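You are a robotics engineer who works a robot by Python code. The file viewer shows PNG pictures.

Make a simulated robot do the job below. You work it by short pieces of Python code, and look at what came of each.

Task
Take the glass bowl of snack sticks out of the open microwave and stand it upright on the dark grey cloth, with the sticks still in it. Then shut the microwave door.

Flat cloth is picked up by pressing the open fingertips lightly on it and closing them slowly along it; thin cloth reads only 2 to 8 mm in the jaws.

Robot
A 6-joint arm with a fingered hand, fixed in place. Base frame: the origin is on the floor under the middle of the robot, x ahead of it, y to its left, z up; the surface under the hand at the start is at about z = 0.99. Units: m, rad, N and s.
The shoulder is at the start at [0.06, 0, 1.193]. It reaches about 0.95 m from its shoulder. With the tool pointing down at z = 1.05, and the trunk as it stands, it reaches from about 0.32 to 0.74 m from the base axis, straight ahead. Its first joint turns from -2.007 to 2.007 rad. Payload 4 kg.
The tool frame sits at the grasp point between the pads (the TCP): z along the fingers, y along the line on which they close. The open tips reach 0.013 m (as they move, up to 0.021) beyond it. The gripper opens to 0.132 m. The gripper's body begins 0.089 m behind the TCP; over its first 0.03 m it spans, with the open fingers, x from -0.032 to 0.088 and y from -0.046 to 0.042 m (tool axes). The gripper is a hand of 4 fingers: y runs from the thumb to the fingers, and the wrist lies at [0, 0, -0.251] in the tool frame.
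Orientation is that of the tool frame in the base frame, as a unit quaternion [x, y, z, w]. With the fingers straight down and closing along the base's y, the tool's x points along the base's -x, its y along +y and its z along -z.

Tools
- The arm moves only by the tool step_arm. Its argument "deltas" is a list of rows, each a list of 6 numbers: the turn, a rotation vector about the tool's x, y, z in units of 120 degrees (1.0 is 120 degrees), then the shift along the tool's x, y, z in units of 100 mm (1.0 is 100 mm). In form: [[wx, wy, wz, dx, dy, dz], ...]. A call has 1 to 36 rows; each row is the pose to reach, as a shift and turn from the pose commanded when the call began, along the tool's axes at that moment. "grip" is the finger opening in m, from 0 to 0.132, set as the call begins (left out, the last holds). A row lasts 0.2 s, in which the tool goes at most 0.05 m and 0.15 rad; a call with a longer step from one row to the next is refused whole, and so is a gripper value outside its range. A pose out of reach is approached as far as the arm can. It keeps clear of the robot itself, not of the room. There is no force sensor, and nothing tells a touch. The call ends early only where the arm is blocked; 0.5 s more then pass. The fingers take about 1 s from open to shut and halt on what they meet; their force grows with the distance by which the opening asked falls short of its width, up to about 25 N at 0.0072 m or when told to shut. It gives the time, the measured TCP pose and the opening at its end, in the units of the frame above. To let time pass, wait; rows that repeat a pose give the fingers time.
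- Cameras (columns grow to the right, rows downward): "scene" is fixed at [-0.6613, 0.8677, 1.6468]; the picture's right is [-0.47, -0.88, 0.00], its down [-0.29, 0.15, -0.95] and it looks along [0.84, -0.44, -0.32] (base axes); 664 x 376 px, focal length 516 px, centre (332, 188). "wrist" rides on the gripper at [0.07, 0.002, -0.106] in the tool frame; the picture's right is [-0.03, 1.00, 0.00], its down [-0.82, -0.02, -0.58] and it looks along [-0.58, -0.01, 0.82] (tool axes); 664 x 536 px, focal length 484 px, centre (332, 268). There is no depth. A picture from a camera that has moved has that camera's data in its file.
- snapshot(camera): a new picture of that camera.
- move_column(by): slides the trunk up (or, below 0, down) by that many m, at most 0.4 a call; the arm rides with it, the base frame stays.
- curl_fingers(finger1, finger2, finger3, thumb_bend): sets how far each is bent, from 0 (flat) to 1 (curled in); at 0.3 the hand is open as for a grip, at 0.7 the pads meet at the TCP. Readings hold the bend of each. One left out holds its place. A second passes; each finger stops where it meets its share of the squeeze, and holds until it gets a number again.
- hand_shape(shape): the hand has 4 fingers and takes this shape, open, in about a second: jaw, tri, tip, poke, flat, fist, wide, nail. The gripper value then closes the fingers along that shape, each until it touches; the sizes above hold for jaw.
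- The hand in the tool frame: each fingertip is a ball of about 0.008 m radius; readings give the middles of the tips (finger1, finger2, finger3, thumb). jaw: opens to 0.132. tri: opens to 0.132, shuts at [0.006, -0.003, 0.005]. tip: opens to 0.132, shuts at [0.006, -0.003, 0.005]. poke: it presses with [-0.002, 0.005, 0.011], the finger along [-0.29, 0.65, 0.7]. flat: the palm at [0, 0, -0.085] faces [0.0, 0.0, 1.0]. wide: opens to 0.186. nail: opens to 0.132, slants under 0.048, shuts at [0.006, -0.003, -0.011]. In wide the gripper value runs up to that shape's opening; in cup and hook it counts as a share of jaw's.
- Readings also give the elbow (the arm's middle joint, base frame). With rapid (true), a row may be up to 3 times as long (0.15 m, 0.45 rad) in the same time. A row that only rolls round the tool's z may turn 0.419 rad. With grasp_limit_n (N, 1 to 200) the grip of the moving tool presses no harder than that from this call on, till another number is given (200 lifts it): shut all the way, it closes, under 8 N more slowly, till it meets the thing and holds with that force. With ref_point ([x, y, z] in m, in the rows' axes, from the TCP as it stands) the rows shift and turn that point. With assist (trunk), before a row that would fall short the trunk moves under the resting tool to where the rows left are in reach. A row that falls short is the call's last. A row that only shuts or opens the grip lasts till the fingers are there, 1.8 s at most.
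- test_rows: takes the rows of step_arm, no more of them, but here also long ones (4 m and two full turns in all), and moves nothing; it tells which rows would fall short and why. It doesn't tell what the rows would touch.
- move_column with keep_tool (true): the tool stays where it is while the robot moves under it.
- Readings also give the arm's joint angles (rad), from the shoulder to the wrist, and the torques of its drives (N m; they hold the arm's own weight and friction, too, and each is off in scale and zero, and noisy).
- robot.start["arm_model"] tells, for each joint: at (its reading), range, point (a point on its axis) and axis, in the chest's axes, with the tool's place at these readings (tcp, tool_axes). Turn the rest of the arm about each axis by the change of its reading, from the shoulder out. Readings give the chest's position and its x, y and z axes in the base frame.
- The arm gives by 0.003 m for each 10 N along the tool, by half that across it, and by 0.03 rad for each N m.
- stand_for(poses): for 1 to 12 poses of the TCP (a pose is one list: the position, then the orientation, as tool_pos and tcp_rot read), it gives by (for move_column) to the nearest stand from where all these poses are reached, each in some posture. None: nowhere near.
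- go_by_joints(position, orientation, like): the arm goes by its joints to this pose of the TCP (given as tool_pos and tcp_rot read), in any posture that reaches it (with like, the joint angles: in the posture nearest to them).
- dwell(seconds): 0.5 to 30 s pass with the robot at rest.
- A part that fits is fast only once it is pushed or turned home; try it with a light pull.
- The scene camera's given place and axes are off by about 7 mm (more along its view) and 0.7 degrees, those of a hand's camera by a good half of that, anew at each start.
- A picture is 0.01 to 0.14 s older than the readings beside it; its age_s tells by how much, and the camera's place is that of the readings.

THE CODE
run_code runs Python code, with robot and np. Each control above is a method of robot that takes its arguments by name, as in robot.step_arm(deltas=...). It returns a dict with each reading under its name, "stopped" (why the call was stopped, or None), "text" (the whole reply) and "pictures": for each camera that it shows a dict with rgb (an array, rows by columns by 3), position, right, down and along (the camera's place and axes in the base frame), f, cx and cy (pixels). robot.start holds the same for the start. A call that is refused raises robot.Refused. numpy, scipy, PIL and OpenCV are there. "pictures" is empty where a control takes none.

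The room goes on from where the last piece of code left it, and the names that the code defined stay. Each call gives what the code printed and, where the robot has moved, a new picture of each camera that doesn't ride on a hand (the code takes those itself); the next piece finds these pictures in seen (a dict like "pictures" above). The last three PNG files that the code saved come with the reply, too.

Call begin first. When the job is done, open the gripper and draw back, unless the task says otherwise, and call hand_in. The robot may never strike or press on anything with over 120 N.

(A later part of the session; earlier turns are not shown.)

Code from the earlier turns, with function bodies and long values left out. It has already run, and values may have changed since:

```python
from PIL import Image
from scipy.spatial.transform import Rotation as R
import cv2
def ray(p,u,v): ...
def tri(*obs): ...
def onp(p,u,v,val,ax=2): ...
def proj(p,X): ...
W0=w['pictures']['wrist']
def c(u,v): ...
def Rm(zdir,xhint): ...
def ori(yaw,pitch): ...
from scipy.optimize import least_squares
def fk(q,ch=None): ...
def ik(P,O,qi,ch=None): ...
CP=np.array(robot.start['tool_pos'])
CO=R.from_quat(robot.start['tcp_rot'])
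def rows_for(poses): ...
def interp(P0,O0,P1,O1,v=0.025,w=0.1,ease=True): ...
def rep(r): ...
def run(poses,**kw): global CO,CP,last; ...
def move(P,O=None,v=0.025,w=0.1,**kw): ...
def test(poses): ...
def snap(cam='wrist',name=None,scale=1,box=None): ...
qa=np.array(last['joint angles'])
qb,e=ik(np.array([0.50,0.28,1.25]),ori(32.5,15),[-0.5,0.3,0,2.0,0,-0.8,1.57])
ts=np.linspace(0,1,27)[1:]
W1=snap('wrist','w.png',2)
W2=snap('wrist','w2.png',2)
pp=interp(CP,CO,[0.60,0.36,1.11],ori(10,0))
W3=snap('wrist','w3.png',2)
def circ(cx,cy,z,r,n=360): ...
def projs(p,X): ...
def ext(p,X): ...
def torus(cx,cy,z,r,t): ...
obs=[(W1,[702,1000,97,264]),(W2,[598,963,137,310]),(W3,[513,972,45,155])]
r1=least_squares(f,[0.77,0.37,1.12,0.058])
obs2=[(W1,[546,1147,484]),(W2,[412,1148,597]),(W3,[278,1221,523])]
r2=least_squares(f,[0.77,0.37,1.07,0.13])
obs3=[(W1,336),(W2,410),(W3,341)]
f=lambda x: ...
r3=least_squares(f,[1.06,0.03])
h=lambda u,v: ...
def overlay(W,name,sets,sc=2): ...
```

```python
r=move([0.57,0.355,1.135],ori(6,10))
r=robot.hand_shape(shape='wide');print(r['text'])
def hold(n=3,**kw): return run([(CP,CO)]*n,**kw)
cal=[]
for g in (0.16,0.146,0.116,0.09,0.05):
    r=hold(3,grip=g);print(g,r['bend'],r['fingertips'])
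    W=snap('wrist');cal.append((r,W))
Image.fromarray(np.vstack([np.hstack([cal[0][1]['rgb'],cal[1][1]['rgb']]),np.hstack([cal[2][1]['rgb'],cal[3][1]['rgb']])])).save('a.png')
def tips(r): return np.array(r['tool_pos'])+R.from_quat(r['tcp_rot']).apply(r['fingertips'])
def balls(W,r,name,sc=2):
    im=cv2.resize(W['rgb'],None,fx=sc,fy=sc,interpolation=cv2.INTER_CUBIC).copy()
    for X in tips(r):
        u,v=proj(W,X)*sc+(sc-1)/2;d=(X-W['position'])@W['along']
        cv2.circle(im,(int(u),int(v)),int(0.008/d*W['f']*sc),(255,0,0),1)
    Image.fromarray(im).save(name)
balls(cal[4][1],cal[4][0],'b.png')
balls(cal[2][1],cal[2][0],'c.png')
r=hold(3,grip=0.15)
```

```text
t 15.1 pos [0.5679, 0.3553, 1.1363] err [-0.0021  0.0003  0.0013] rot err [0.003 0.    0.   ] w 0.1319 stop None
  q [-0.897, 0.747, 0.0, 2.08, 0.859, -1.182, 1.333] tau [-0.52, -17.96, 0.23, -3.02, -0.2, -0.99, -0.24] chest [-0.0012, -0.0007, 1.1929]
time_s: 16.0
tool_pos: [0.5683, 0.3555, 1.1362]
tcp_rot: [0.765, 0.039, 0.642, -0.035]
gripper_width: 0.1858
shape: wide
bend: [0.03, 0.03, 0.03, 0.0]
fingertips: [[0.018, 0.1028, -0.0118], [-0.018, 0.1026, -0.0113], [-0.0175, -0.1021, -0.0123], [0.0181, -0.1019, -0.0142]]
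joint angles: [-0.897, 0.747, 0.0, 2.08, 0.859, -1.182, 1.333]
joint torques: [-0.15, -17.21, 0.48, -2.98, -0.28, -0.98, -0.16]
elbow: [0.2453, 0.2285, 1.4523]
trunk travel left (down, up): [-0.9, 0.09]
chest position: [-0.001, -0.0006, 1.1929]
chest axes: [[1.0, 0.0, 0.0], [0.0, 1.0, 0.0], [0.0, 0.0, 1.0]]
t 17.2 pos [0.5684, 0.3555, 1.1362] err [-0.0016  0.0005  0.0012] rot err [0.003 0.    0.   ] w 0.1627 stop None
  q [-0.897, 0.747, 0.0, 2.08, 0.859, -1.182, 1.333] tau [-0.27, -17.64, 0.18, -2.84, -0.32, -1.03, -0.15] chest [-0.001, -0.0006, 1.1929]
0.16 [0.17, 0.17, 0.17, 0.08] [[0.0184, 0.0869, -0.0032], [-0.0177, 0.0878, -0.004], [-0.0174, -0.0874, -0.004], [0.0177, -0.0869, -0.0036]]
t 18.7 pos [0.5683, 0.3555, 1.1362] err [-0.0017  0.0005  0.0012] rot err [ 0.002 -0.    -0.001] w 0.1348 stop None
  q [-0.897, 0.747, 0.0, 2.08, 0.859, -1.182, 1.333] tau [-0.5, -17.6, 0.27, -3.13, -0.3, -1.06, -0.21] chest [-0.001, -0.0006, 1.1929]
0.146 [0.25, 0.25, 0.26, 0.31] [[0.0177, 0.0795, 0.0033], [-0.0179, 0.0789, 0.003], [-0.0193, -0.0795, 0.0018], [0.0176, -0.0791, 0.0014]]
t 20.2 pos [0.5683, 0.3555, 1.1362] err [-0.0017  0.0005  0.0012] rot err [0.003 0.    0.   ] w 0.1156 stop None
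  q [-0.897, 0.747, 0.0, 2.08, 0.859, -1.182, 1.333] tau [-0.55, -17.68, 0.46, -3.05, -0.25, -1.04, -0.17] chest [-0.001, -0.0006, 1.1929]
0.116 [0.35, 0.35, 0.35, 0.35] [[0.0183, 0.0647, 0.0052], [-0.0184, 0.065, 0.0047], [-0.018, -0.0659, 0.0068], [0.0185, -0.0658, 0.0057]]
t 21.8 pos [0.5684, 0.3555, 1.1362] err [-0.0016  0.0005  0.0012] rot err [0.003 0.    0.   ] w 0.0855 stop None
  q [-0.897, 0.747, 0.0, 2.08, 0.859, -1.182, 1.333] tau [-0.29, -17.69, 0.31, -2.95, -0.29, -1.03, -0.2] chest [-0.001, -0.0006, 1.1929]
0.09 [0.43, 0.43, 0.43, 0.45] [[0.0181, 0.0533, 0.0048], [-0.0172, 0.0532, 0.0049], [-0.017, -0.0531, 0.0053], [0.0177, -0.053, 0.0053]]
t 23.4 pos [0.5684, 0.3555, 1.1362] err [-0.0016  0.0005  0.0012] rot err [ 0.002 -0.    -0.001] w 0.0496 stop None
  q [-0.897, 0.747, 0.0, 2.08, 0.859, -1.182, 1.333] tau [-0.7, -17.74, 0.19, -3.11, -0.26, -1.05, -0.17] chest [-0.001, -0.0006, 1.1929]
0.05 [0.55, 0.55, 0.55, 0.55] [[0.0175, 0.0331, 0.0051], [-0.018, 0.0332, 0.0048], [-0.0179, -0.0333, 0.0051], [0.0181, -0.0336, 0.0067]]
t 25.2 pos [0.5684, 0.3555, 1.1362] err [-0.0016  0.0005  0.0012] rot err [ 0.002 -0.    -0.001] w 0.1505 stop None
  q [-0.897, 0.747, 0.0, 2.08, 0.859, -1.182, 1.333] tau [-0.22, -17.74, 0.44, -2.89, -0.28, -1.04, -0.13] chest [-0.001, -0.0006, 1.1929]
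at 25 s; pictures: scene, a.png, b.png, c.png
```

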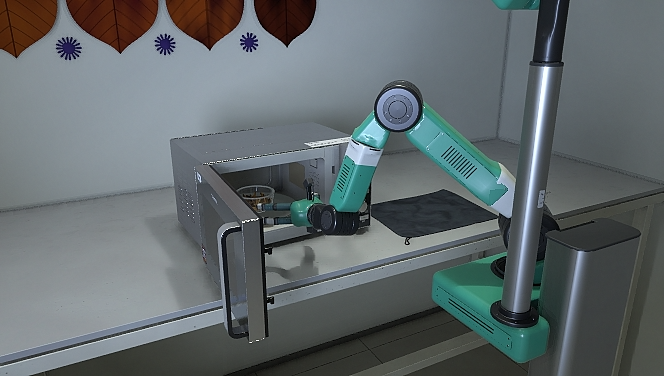

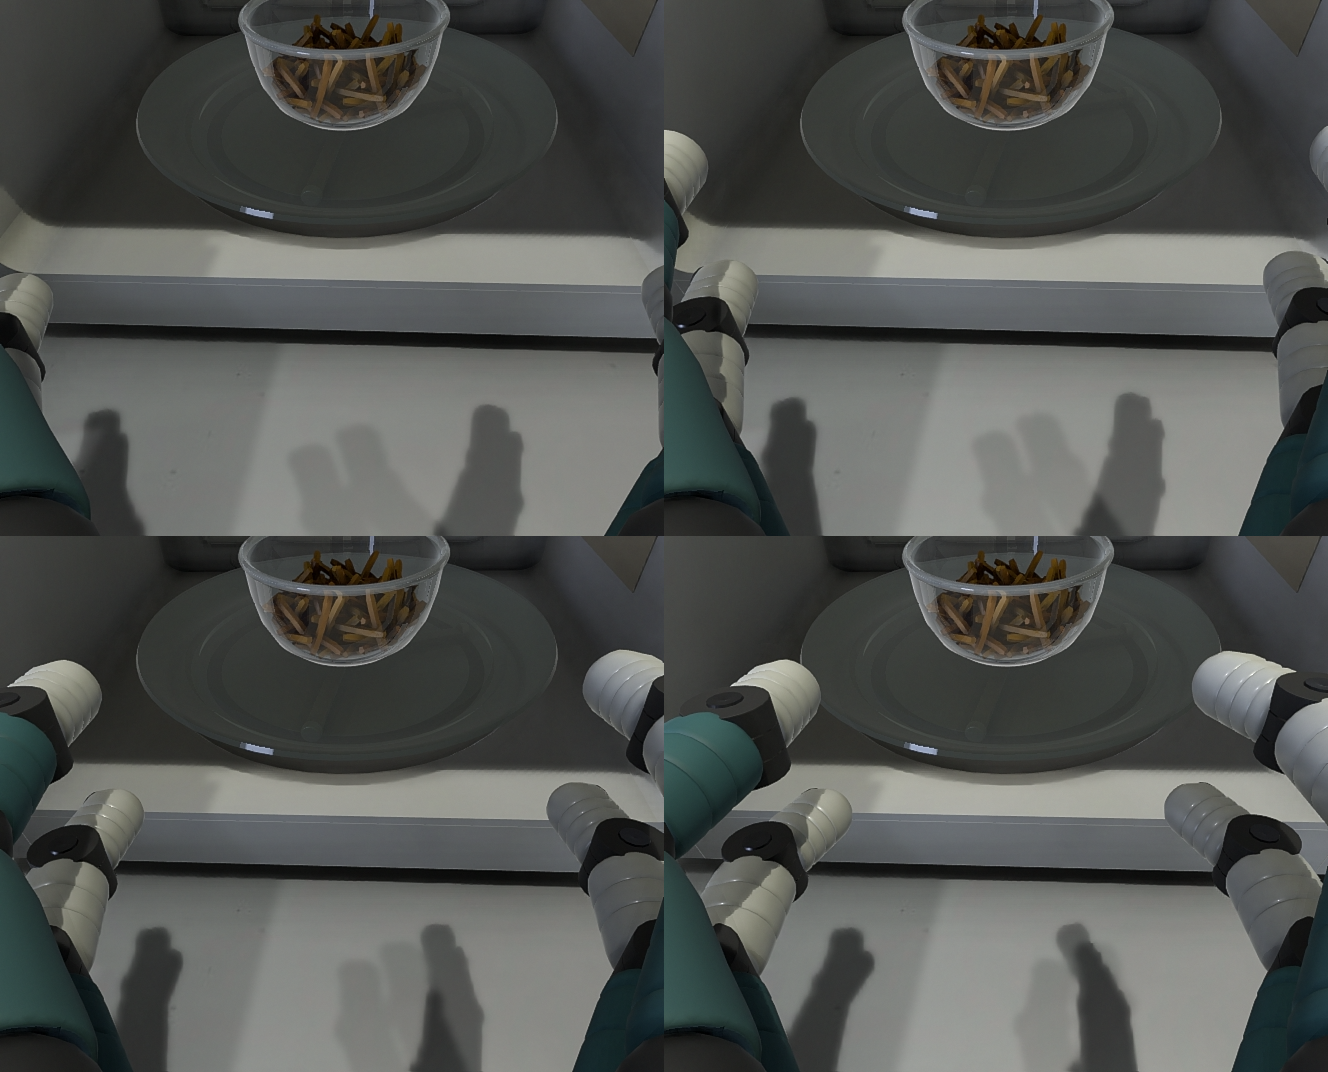

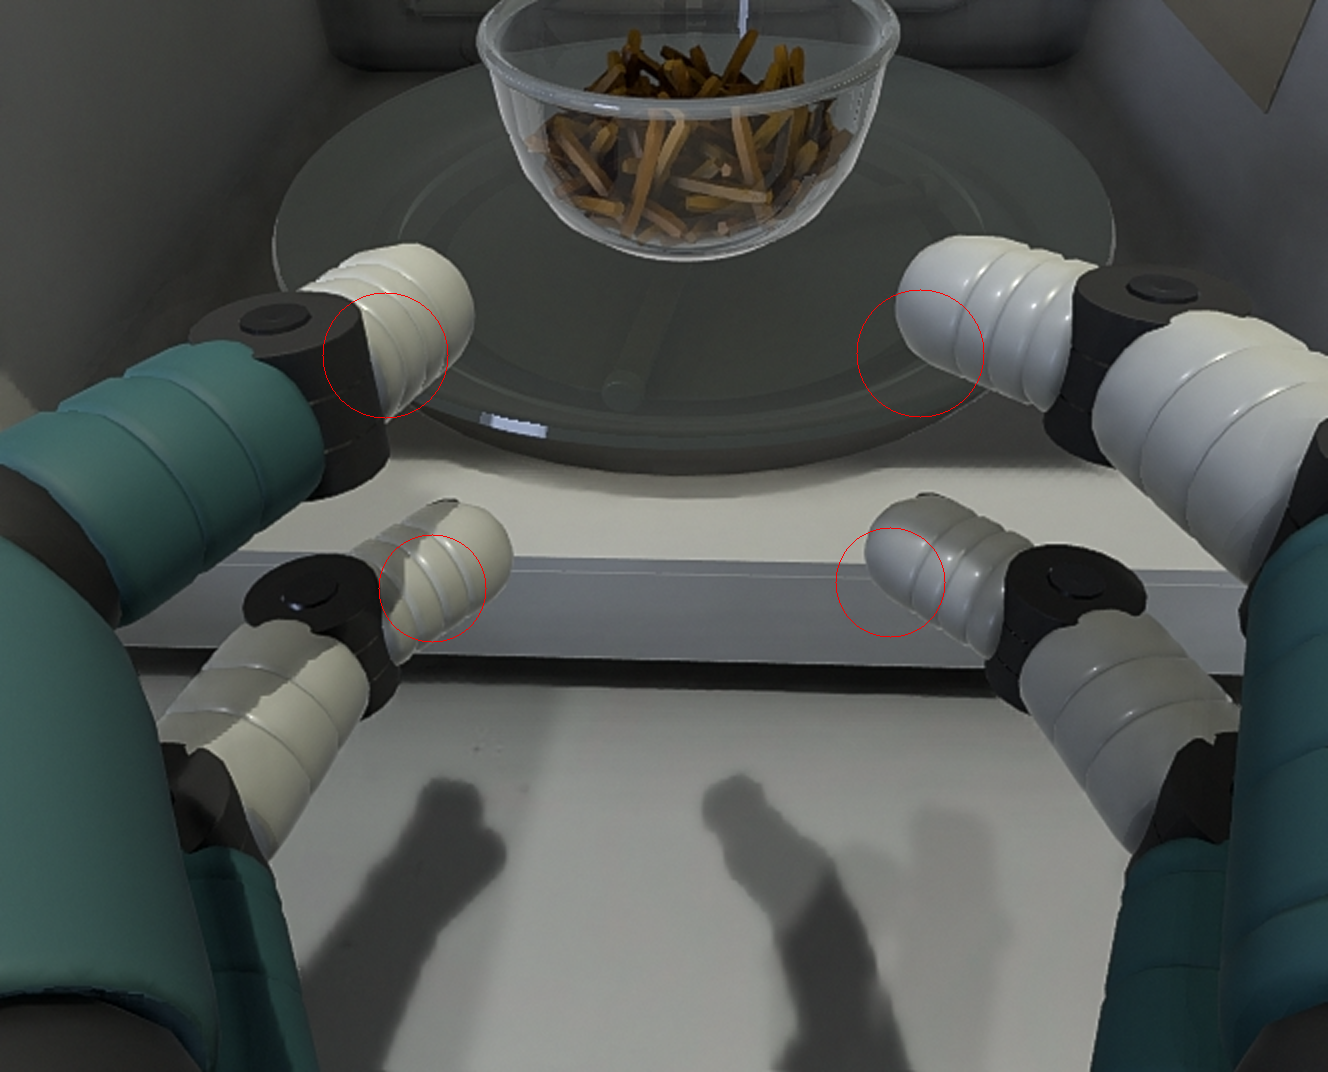

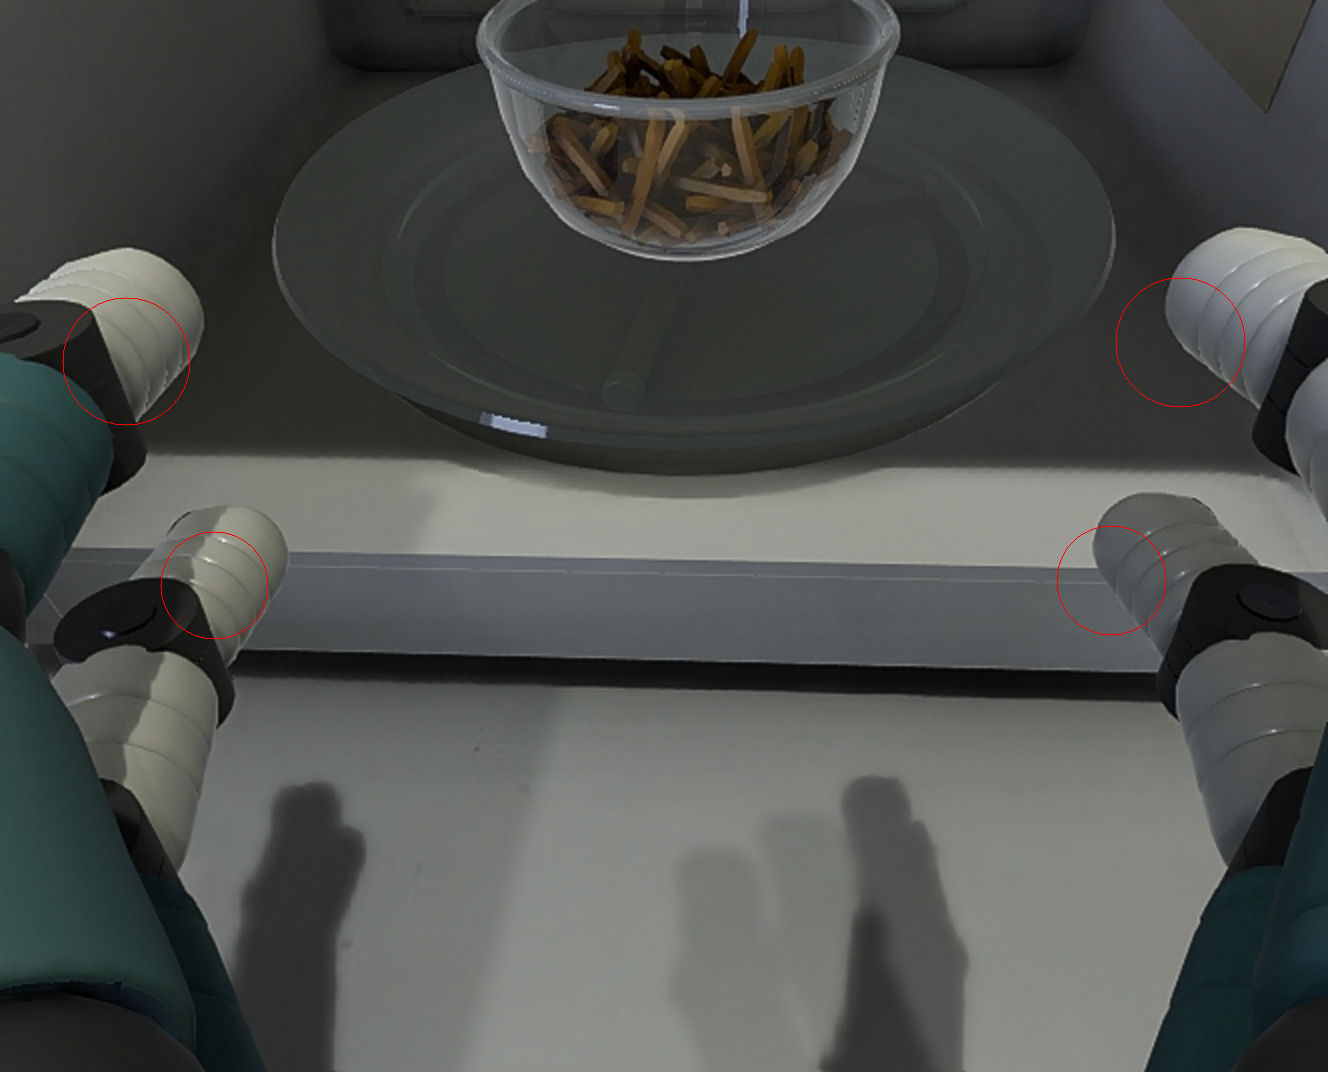

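```python
W4=cal[2][1]
def corr(W,x):
    B=np.c_[W['right'],W['down'],W['along']]
    B2=B@R.from_rotvec(x[3:6]).as_matrix()
    d=dict(W);d['position']=W['position']+B@x[:3];d['right'],d['down'],d['along']=B2.T
    return d
tipobs=[(cal[4],[(958,298),(917,548),(460,554),(412,305)]),(cal[2],[(1229,291),(1147,546),(236,558),(141,311)])]
nan=np.nan
rimobs=[(W1,[702,1000,97,264]),(W2,[598,963,137,310]),(W3,[513,972,45,161]),(W4,[476,900,nan,116])]
ttobs=[(W1,[546,1147,nan,nan]),(W2,[412,1148,nan,597]),(W3,[278,1221,nan,523]),(W4,[272,1116,nan,448])]
bobs=[(W1,336),(W2,410),(W3,341),(W4,262)]
ptobs=[[(W1,925,172),(W2,832,205),(W3,810,123),(W4,750,35)],[(W1,718,405),(W2,708,526),(W3,645,463),(W4,622,390)],[(W1,354,87),(W2,115,203)],[(W1,380,446),(W2,240,717)]]
def F(x,wt=1/6):
    cx=x[:6];res=[cx[:3]/0.004,cx[3:]/0.007]
    for (r,W),o in tipobs: res.append(((projs(corr(W,cx),tips(r))*2+0.5)-o).ravel()*wt)
    for W,o in rimobs: res.append(np.nan_to_num(ext(corr(W,cx),torus(*x[6:10],0.003))-o)/2)
    for W,o in ttobs: res.append(np.nan_to_num(ext(corr(W,cx),circ(*x[10:14]))-o)/3)
    for W,o in bobs: res.append([(ext(corr(W,cx),circ(x[6],x[7],x[14],x[15]))[3]-o)/2])
    for i,ob in enumerate(ptobs):
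        for W,u,v in ob: res.append((proj(corr(W,cx),x[16+3*i:19+3*i])*2+0.5-(u,v))/3)
    return np.concatenate(res)
x0=np.r_[np.zeros(6),r1.x,r2.x,r3.x,[0.8324,0.3534,1.1086],[0.698,0.383,1.0585],[0.6801,0.5378,1.1682],[0.6172,0.5132,1.0372]]
for wt in (0,1/6):
    rr=least_squares(lambda x:F(x,wt),x0,x_scale=0.005);print(rr.x[:6],'rim',rr.x[6:10],'tt',rr.x[10:14],'base',rr.x[14:16],rr.x[16:],rr.cost);print(rr.fun.round(1))
```

```text
[-0.0082  0.0042  0.0034 -0.0087 -0.0002  0.003 ] rim [0.7803 0.3783 1.1185 0.0614] tt [0.7855 0.3789 1.0661 0.1355] base [1.0614 0.0356] [0.8277 0.3605 1.1    0.691  0.3896 1.0528 0.6682 0.5369 1.1648 0.6168 0.527  1.0209] 8.909676314846589
[-2.1  1.   0.8 -1.2 -0.   0.4  0.   0.   0.  -0.   0.  -0.   0.   0.   0.  -0.   0.  -0.   0.  -0.   0.   0.   0.7  0.1  0.4  0.5  0.3 -0.2 -1.3
  0.3 -0.  -0.3 -1.   0.1 -0.1 -0.2  0.   0.8  0.6  0.1  0.   0.  -0.2 -0.3  0.  -0.1 -0.1  0.2  0.  -0.6  0.  -0.1  0.   0.9  0.2 -0.3 -0.   0.1
  0.   0.3 -0.1 -0.1 -0.3  0.2  0.4 -0.3 -0.3  0.5 -0.2 -0.3  0.2  0.3 -0.  -0.5  0.6  0.9 -0.4 -0.5 -0.3  0.8  0.  -0.5]
[-0.0037  0.0039  0.003  -0.0115 -0.0021  0.0031] rim [0.7807 0.3743 1.1182 0.0614] tt [0.7852 0.375  1.0662 0.1353] base [1.0606 0.035 ] [0.8282 0.3566 1.0993 0.6917 0.3857 1.0523 0.6715 0.5355 1.1632 0.6183 0.5247 1.0187] 14.837560531075413
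[-0.9  1.   0.7 -1.6 -0.3  0.4  0.4  1.   1.2 -0.7 -0.8 -0.3 -0.4  0.6 -0.1 -0.   0.5 -0.7 -0.5 -1.3  0.5  0.8  0.5  0.3  0.5  1.2  0.4 -0.2 -1.7
  0.1 -0.1 -0.5 -1.4  0.4  0.  -0.4  0.   0.7  0.3  0.1  0.   0.  -0.1 -0.2  0.  -0.1 -0.2  0.2  0.  -0.4  0.2 -0.2  0.   0.7  0.7 -0.6  0.2 -0.2
  0.1  0.6 -0.1 -0.2 -0.4  0.2  0.3 -0.4 -0.3  0.9 -0.2 -0.5  0.1  0.5 -0.  -0.7  0.5  0.8 -0.4 -0.5 -0.5  1.2  0.  -0.9]
at 25 s; pictures: none, as the robot has not moved
```

```python
CX=rr.x[:6].copy();BOWL=rr.x[6:10].copy()
C=lambda W:corr(W,CX)
for W,pts in [(W1,[(380,398),(1080,686)]),(W2,[(230,642),(1185,728)]),(W3,[(215,622),(1175,688)]),(W4,[(240,551),(1185,569)])]:
    print([onp(C(W),*h(*a),1.04) for a in pts])
print('top edge',onp(C(W1),*h(678,2),0.626,0),onp(C(W1),*h(1326,140),0.632,0), onp(C(W0),560,452,0.632,0))
OG=ori(8,13)
zt=OG.as_matrix()[:,2];xt=OG.as_matrix()[:,0]
# upper tip centre: 8 mm past the bowl's middle, 10 mm under the rim's middle
hd=np.array([np.cos(np.radians(8)),np.sin(np.radians(8)),0])
up=np.array([BOWL[0],BOWL[1],BOWL[2]-0.009])+hd*0.012
PG=up-0.005*zt-0.018*xt
print('PG',PG,'lower tip',PG+0.005*zt-0.018*xt)
pp=interp(CP,CO,PG-0.09*zt+[0,0,0.003],OG,v=0.015);test(pp)
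r=run(pp);r=robot.dwell(seconds=0.5);rep(r)
W5=snap('wrist')
overlay(C(W5),'o.png',[circ(*BOWL,90),circ(*rr.x[10:14],90),circ(BOWL[0],BOWL[1],*rr.x[14:16],40)])
S=snap('scene','s.png',4,(190,110,440,280))
```

```text
[array([0.6306, 0.5277, 1.04  ]), array([0.6459, 0.212 , 1.04  ])]
[array([0.6302, 0.5267, 1.04  ]), array([0.6423, 0.2442, 1.04  ])]
[array([0.6351, 0.4703, 1.04  ]), array([0.6441, 0.2732, 1.04  ])]
[array([0.6337, 0.4778, 1.04  ]), array([0.6448, 0.2426, 1.04  ])]
top edge [0.626  0.3613 1.2451] [0.632  0.2259 1.2453] [0.632  0.2103 1.2469]
PG [0.7838 0.3748 1.0927] lower tip [0.7846 0.3749 1.0741]
every row is in reach
fingertips at the last pose, as now bent (base frame): [[0.712, 0.282, 1.135], [0.704, 0.281, 1.1], [0.681, 0.443, 1.1], [0.689, 0.445, 1.135]]
t 27.8 pos [0.6952, 0.3622, 1.1167] err [-0.0017 -0.0004  0.0007] rot err [0.002 0.001 0.003] w 0.1505 stop None
  q [-0.695, 0.885, 0.0, 1.714, 0.709, -0.902, 1.222] tau [-0.2, -20.8, 0.26, -4.15, -0.4, -0.96, -0.17] chest [-0.0009, -0.0007, 1.1929]
t 28.3 pos [0.6948, 0.3624, 1.1169] err [-0.0021 -0.0002  0.0009] rot err [ 0.004 -0.002  0.004] w 0.1505 stop None
  q [-0.695, 0.885, 0.0, 1.716, 0.709, -0.902, 1.222] tau [-0.56, -21.17, 0.37, -4.34, -0.32, -1.05, -0.15] chest [-0.001, -0.0006, 1.1929]
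at 28 s; pictures: scene, o.png, s.png
```

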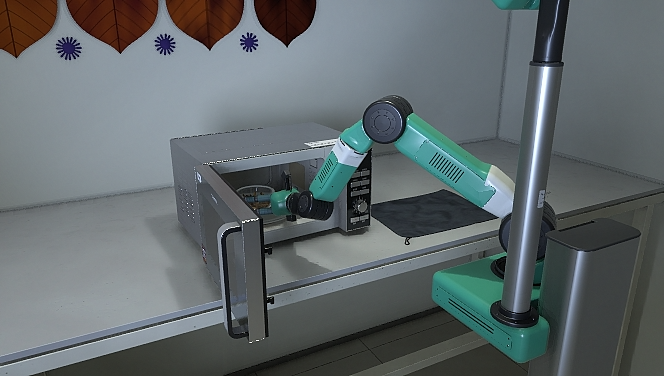

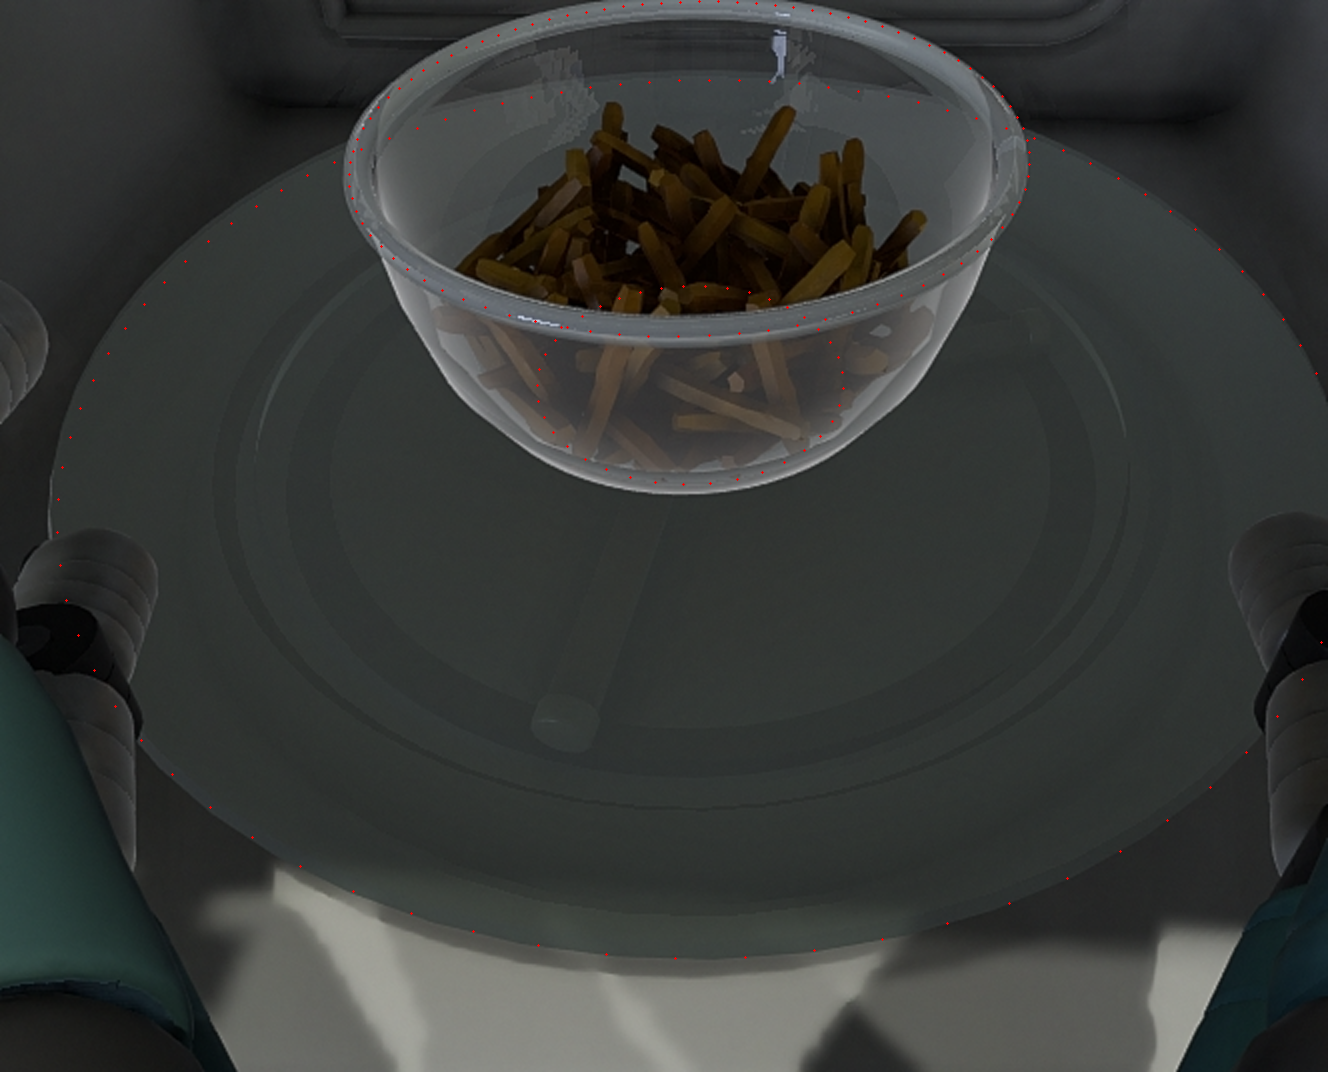

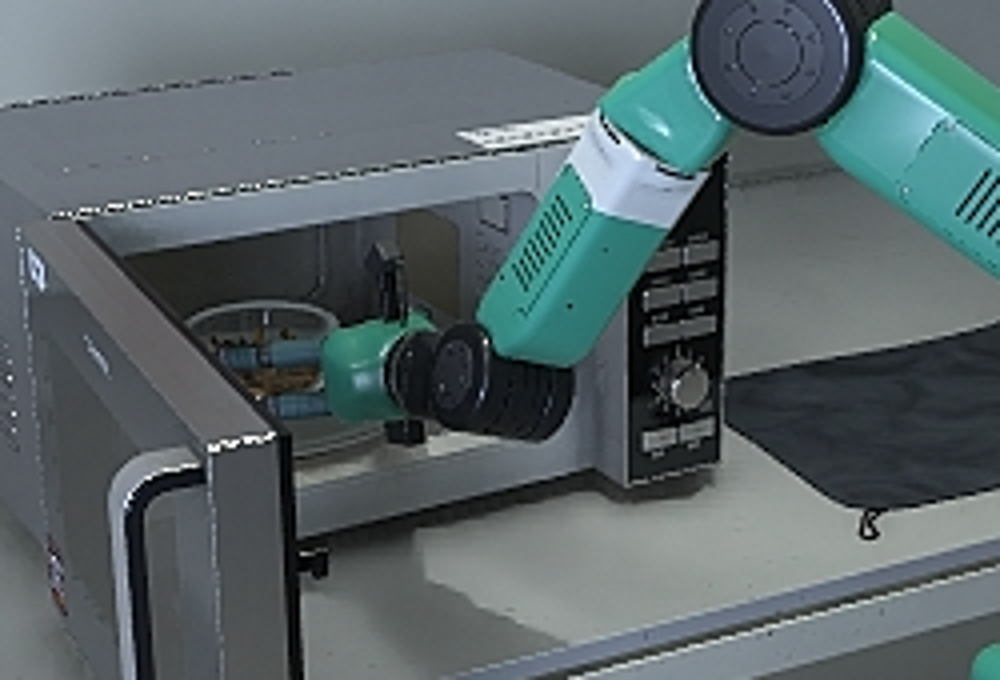

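```python
def intool(p,u,v,r,y=0):
    o,d=ray(p,u,v);O=R.from_quat(r['tcp_rot']);o=O.inv().apply(o-np.array(r['tool_pos']));d=O.inv().apply(d)
    return (o+d*(y-o[1])/d[1]).round(4)
for n,a in [('blk bottom',(405,446)),('cam top',(388,243)),('cam front',(368,262)),('body bottom',(350,422)),('wrist bottom',(520,440))]:
    print(n,[intool(S,190+a[0]/4-.5,110+a[1]/4-.5,r,y) for y in (-0.02,0,0.02)])
print((projs(S,[W5['position']])+0.5-(190,110))*4,(projs(S,tips(r))+0.5-(190,110))*4)
Image.fromarray(S['rgb']).crop((235,155,345,235)).resize((1320,960),Image.LANCZOS).save('s.png')
```

```text
blk bottom [array([-0.0439, -0.02  , -0.1548]), array([-0.052 ,  0.    , -0.1192]), array([-0.0602,  0.02  , -0.0837])]
cam top [array([ 0.0957, -0.02  , -0.1711]), array([ 0.0917,  0.    , -0.136 ]), array([ 0.0876,  0.02  , -0.101 ])]
cam front [array([ 0.0822, -0.02  , -0.1406]), array([ 0.0778,  0.    , -0.1047]), array([ 0.0733,  0.02  , -0.0687])]
body bottom [array([-0.0338, -0.02  , -0.0818]), array([-0.0416,  0.    , -0.0441]), array([-0.0495,  0.02  , -0.0064])]
wrist bottom [array([-0.0257, -0.02  , -0.2988]), array([-0.0333,  0.    , -0.2675]), array([-0.0409,  0.02  , -0.2363])]
[[371.5687 272.4994]] [[404.495  317.8673]
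 [410.1004 363.2374]
 [216.7991 409.4864]
 [207.7032 361.5731]]
at 28 s; pictures: s.png
```

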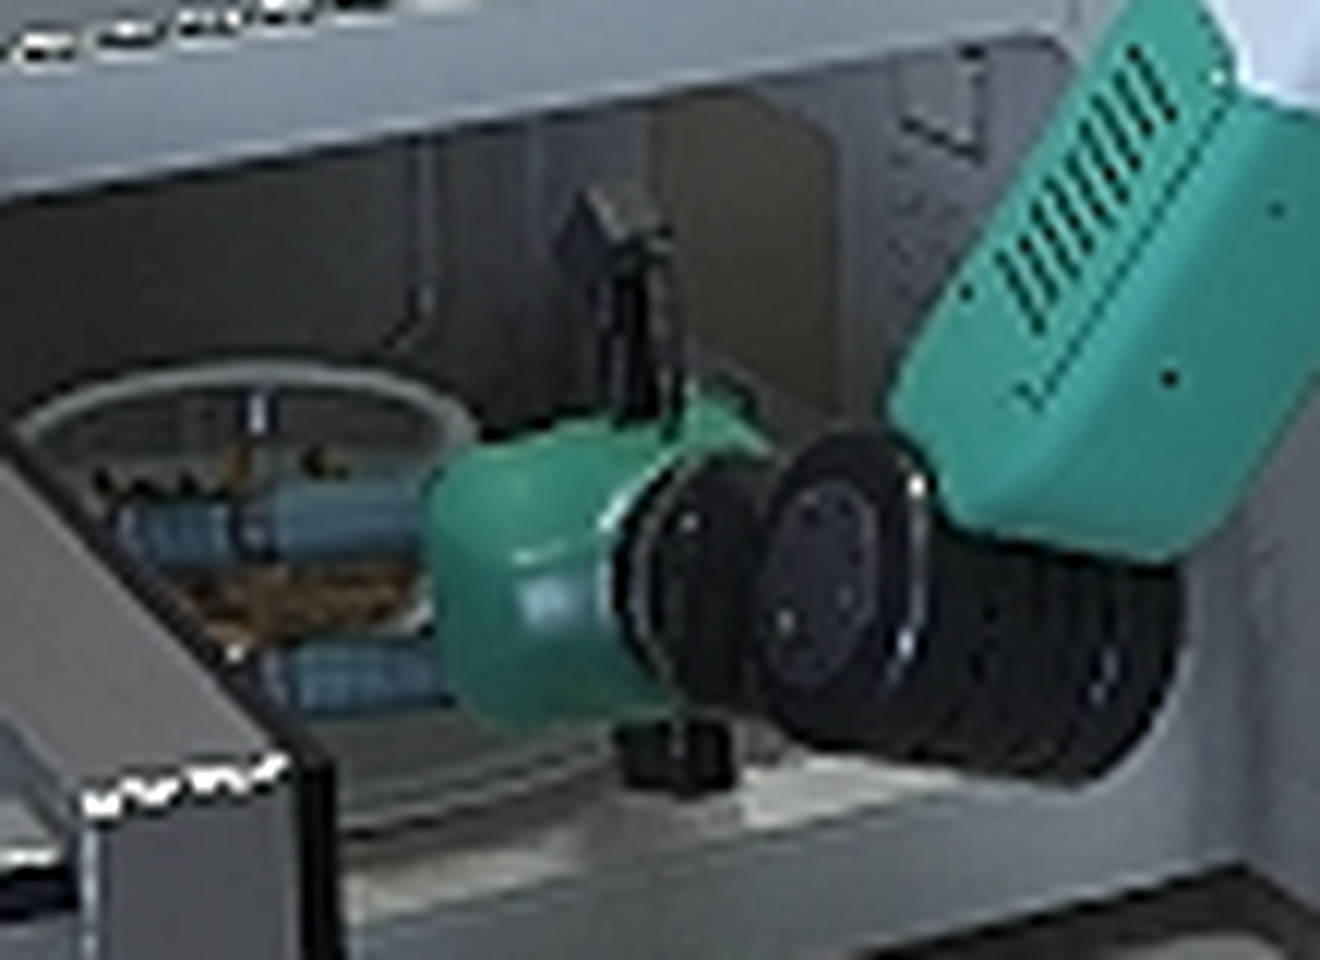

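```python
OG=ori(8,16.5)
zt=OG.as_matrix()[:,2];xt=OG.as_matrix()[:,0];yt=OG.as_matrix()[:,1]
up=np.array([BOWL[0],BOWL[1],BOWL[2]-0.009])+hd*0.012
PG=up-0.005*zt-0.018*xt
print('PG',PG,'lower tip',PG+0.005*zt-0.018*xt,'block',PG-0.125*zt-0.056*xt,'cam',PG-0.125*zt+0.088*xt)
r=move(PG-0.035*zt,OG,v=0.01,w=0.03);r=robot.dwell(seconds=0.5);rep(r)
W6=snap('wrist')
overlay(C(W6),'o.png',[circ(*BOWL,90),circ(*rr.x[10:14],90),circ(BOWL[0],BOWL[1],*rr.x[14:16],40)])
S=snap('scene','s.png',8,(215,145,365,245))
print(tips(r))
```

```text
PG [0.7828 0.3746 1.0933] lower tip [0.7825 0.3746 1.0746] block [0.6484 0.3557 1.0751] cam [0.6889 0.3614 1.2132]
t 30.3 pos [0.7493, 0.3697, 1.1041] err [-0.0003 -0.0003  0.0008] rot err [-0.001 -0.003 -0.001] w 0.1505 stop None
  q [-0.641, 0.972, 0.0, 1.478, 0.773, -0.719, 1.089] tau [0.03, -22.43, 0.15, -4.72, -0.47, -0.91, -0.16] chest [-0.001, -0.0006, 1.1929]
t 30.8 pos [0.7492, 0.3696, 1.1042] err [-0.0004 -0.0004  0.0009] rot err [ 0.001 -0.005  0.   ] w 0.1505 stop None
  q [-0.641, 0.972, 0.0, 1.48, 0.771, -0.719, 1.089] tau [-0.3, -22.71, 0.33, -4.88, -0.44, -0.93, -0.17] chest [-0.001, -0.0006, 1.1929]
[[0.7657 0.2884 1.1209]
 [0.7555 0.288  1.0873]
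 [0.7329 0.4498 1.0869]
 [0.7419 0.4526 1.1213]]
at 31 s; pictures: scene, o.png, s.png
```

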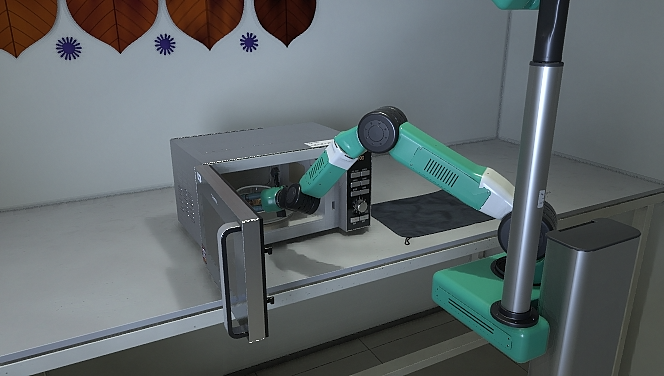

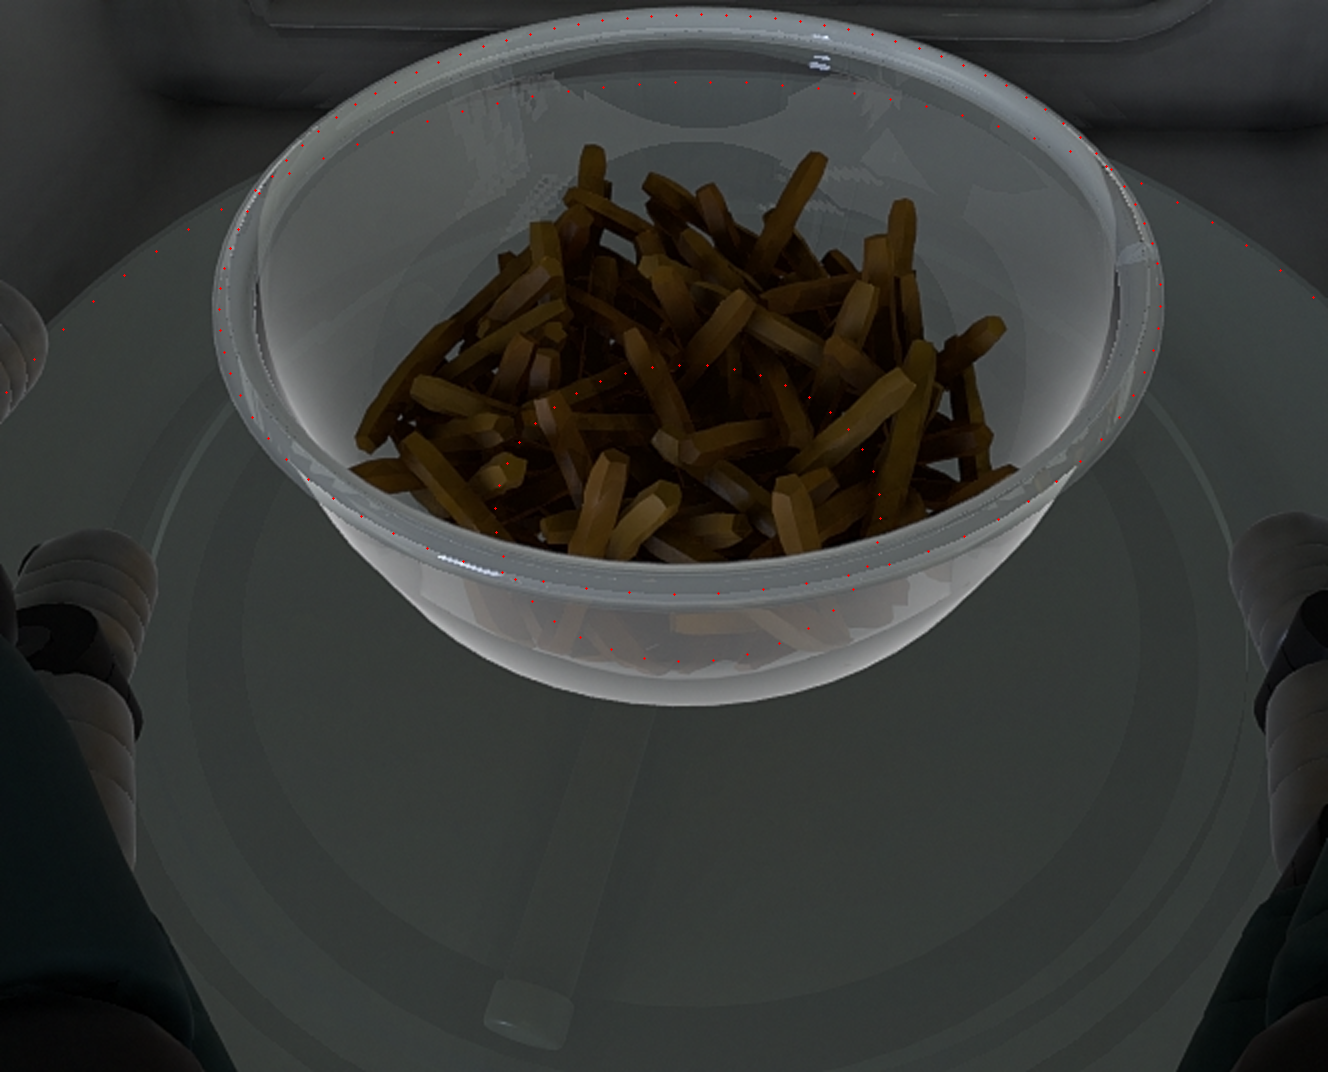

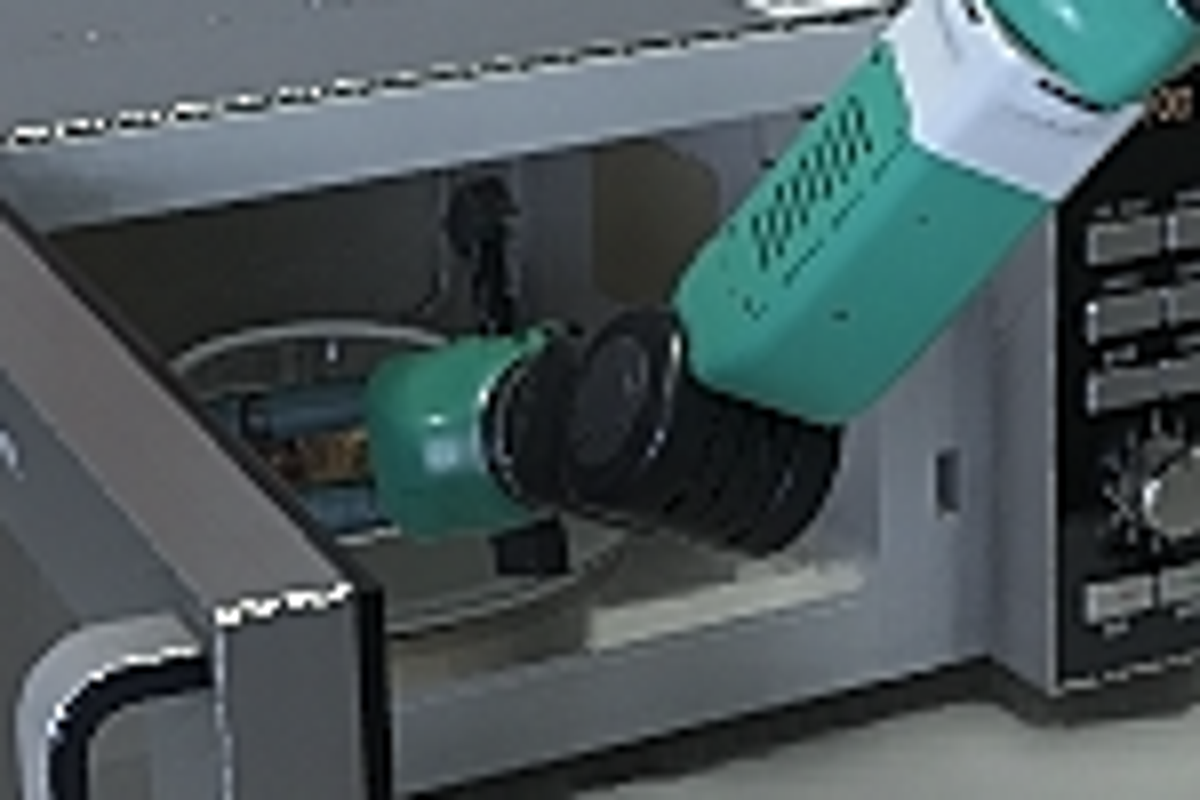

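```python
r=move(PG+[0,0,-0.0005],OG,v=0.008,w=0.03);r=robot.dwell(seconds=0.5);rep(r)
W7=snap('wrist')
overlay(C(W7),'o.png',[circ(*BOWL,90),circ(*rr.x[10:14],90)])
print(tips(r),r['fingertips'])
```

```text
t 32.4 pos [0.7819, 0.3738, 1.094] err [-0.0009 -0.0008  0.0012] rot err [ 0.001 -0.005  0.   ] w 0.1505 stop None
  q [-0.614, 1.047, 0.0, 1.328, 0.805, -0.654, 1.023] tau [-0.06, -23.1, 0.27, -5.46, -0.5, -0.81, -0.15] chest [-0.001, -0.0006, 1.1929]
t 32.9 pos [0.7819, 0.3736, 1.0939] err [-0.0009 -0.001   0.0011] rot err [ 0.001 -0.005  0.   ] w 0.1505 stop None
  q [-0.614, 1.047, 0.0, 1.33, 0.803, -0.654, 1.025] tau [-0.27, -23.54, 0.17, -5.25, -0.42, -0.86, -0.17] chest [-0.001, -0.0006, 1.1929]
[[0.7984 0.2924 1.1106]
 [0.7882 0.292  1.077 ]
 [0.7656 0.4538 1.0766]
 [0.7746 0.4566 1.111 ]] [[0.0174, 0.0827, 0.0002], [-0.0177, 0.0817, -0.0002], [-0.018, -0.0817, 0.0001], [0.0176, -0.0832, -0.0006]]
at 33 s; pictures: scene, o.png
```

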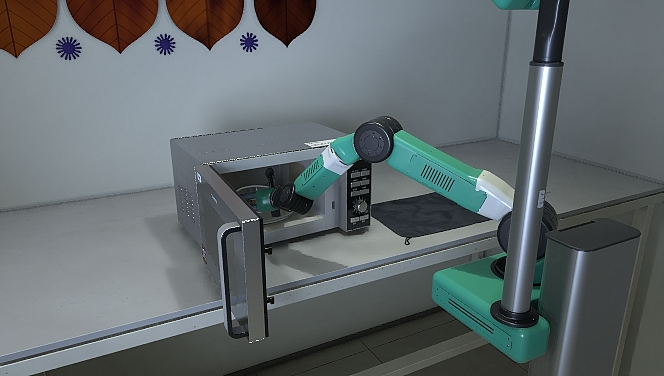

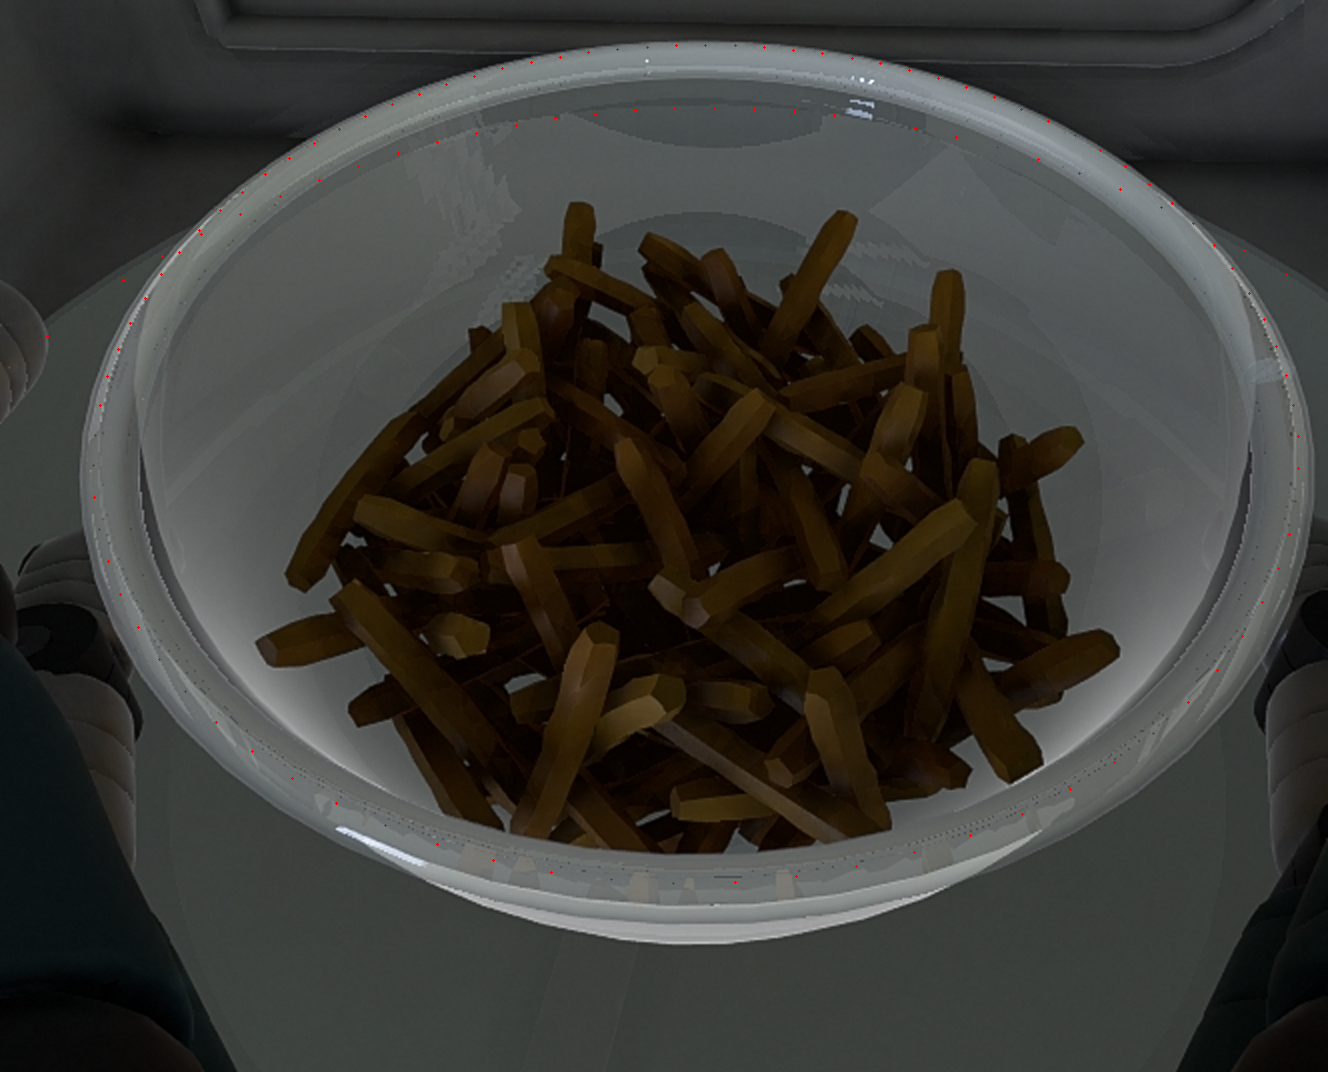

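```python
r=move(CP+[0.0005,0.0005,-0.001],OG)
r=hold(3,grip=0.13);print(r['bend'],r['fingertips'])
r=hold(1,grip=0.0,grasp_limit_n=7);print(r['bend'],r['fingertips'])
r=robot.dwell(seconds=1.0);rep(r);print(r['bend'],r['fingertips'])
W8=snap('wrist')
overlay(C(W8),'o.png',[circ(*BOWL,90),circ(*rr.x[10:14],90)])
print(tips(r))
```

```text
t 33.6 pos [0.7819, 0.3766, 1.0923] err [-0.0014  0.0015  0.0005] rot err [ 0.001 -0.005  0.   ] w 0.1505 stop None
  q [-0.614, 1.054, 0.0, 1.323, 0.805, -0.654, 1.023] tau [-0.12, -22.81, 0.01, -5.61, -0.45, -0.94, -0.17] chest [-0.001, -0.0006, 1.1929]
t 35.3 pos [0.7819, 0.3766, 1.0923] err [-0.0014  0.0015  0.0005] rot err [ 0.001 -0.005  0.   ] w 0.1296 stop None
  q [-0.614, 1.054, 0.0, 1.323, 0.805, -0.654, 1.025] tau [-0.23, -23.22, 0.44, -5.49, -0.41, -0.85, -0.2] chest [-0.001, -0.0006, 1.1929]
[0.3, 0.3, 0.31, 0.31] [[0.018, 0.073, 0.005], [-0.0182, 0.0724, 0.0053], [-0.0181, -0.0728, 0.0046], [0.0181, -0.0734, 0.0052]]
t 36.7 pos [0.782, 0.3766, 1.0922] err [-0.0013  0.0015  0.0004] rot err [-0.001 -0.005 -0.001] w 0.1095 stop None
  q [-0.614, 1.054, 0.0, 1.323, 0.805, -0.654, 1.023] tau [-0.21, -23.47, 0.28, -5.29, -0.43, -0.93, -0.16] chest [-0.001, -0.0006, 1.1929]
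[0.34, 0.41, 0.4, 0.35] [[0.0183, 0.0679, 0.0046], [-0.0172, 0.0549, 0.0042], [-0.0186, -0.0567, 0.0046], [0.0187, -0.0687, 0.0052]]
t 37.7 pos [0.782, 0.3767, 1.0918] err [-0.0013  0.0016 -0.    ] rot err [-0.001 -0.005 -0.001] w 0.1025 stop None
  q [-0.614, 1.054, 0.0, 1.323, 0.803, -0.656, 1.025] tau [0.12, -24.25, 0.14, -5.78, -0.48, -1.19, -0.12] chest [-0.0009, -0.0005, 1.1929]
[0.36, 0.43, 0.43, 0.38] [[0.0177, 0.064, 0.0057], [-0.0187, 0.0534, 0.0046], [-0.018, -0.0525, 0.007], [0.0182, -0.0635, 0.0041]]
[[0.8012 0.3148 1.1073]
 [0.7886 0.3237 1.0726]
 [0.7764 0.4289 1.0725]
 [0.7821 0.4409 1.108 ]]
at 38 s; pictures: scene, o.png
```

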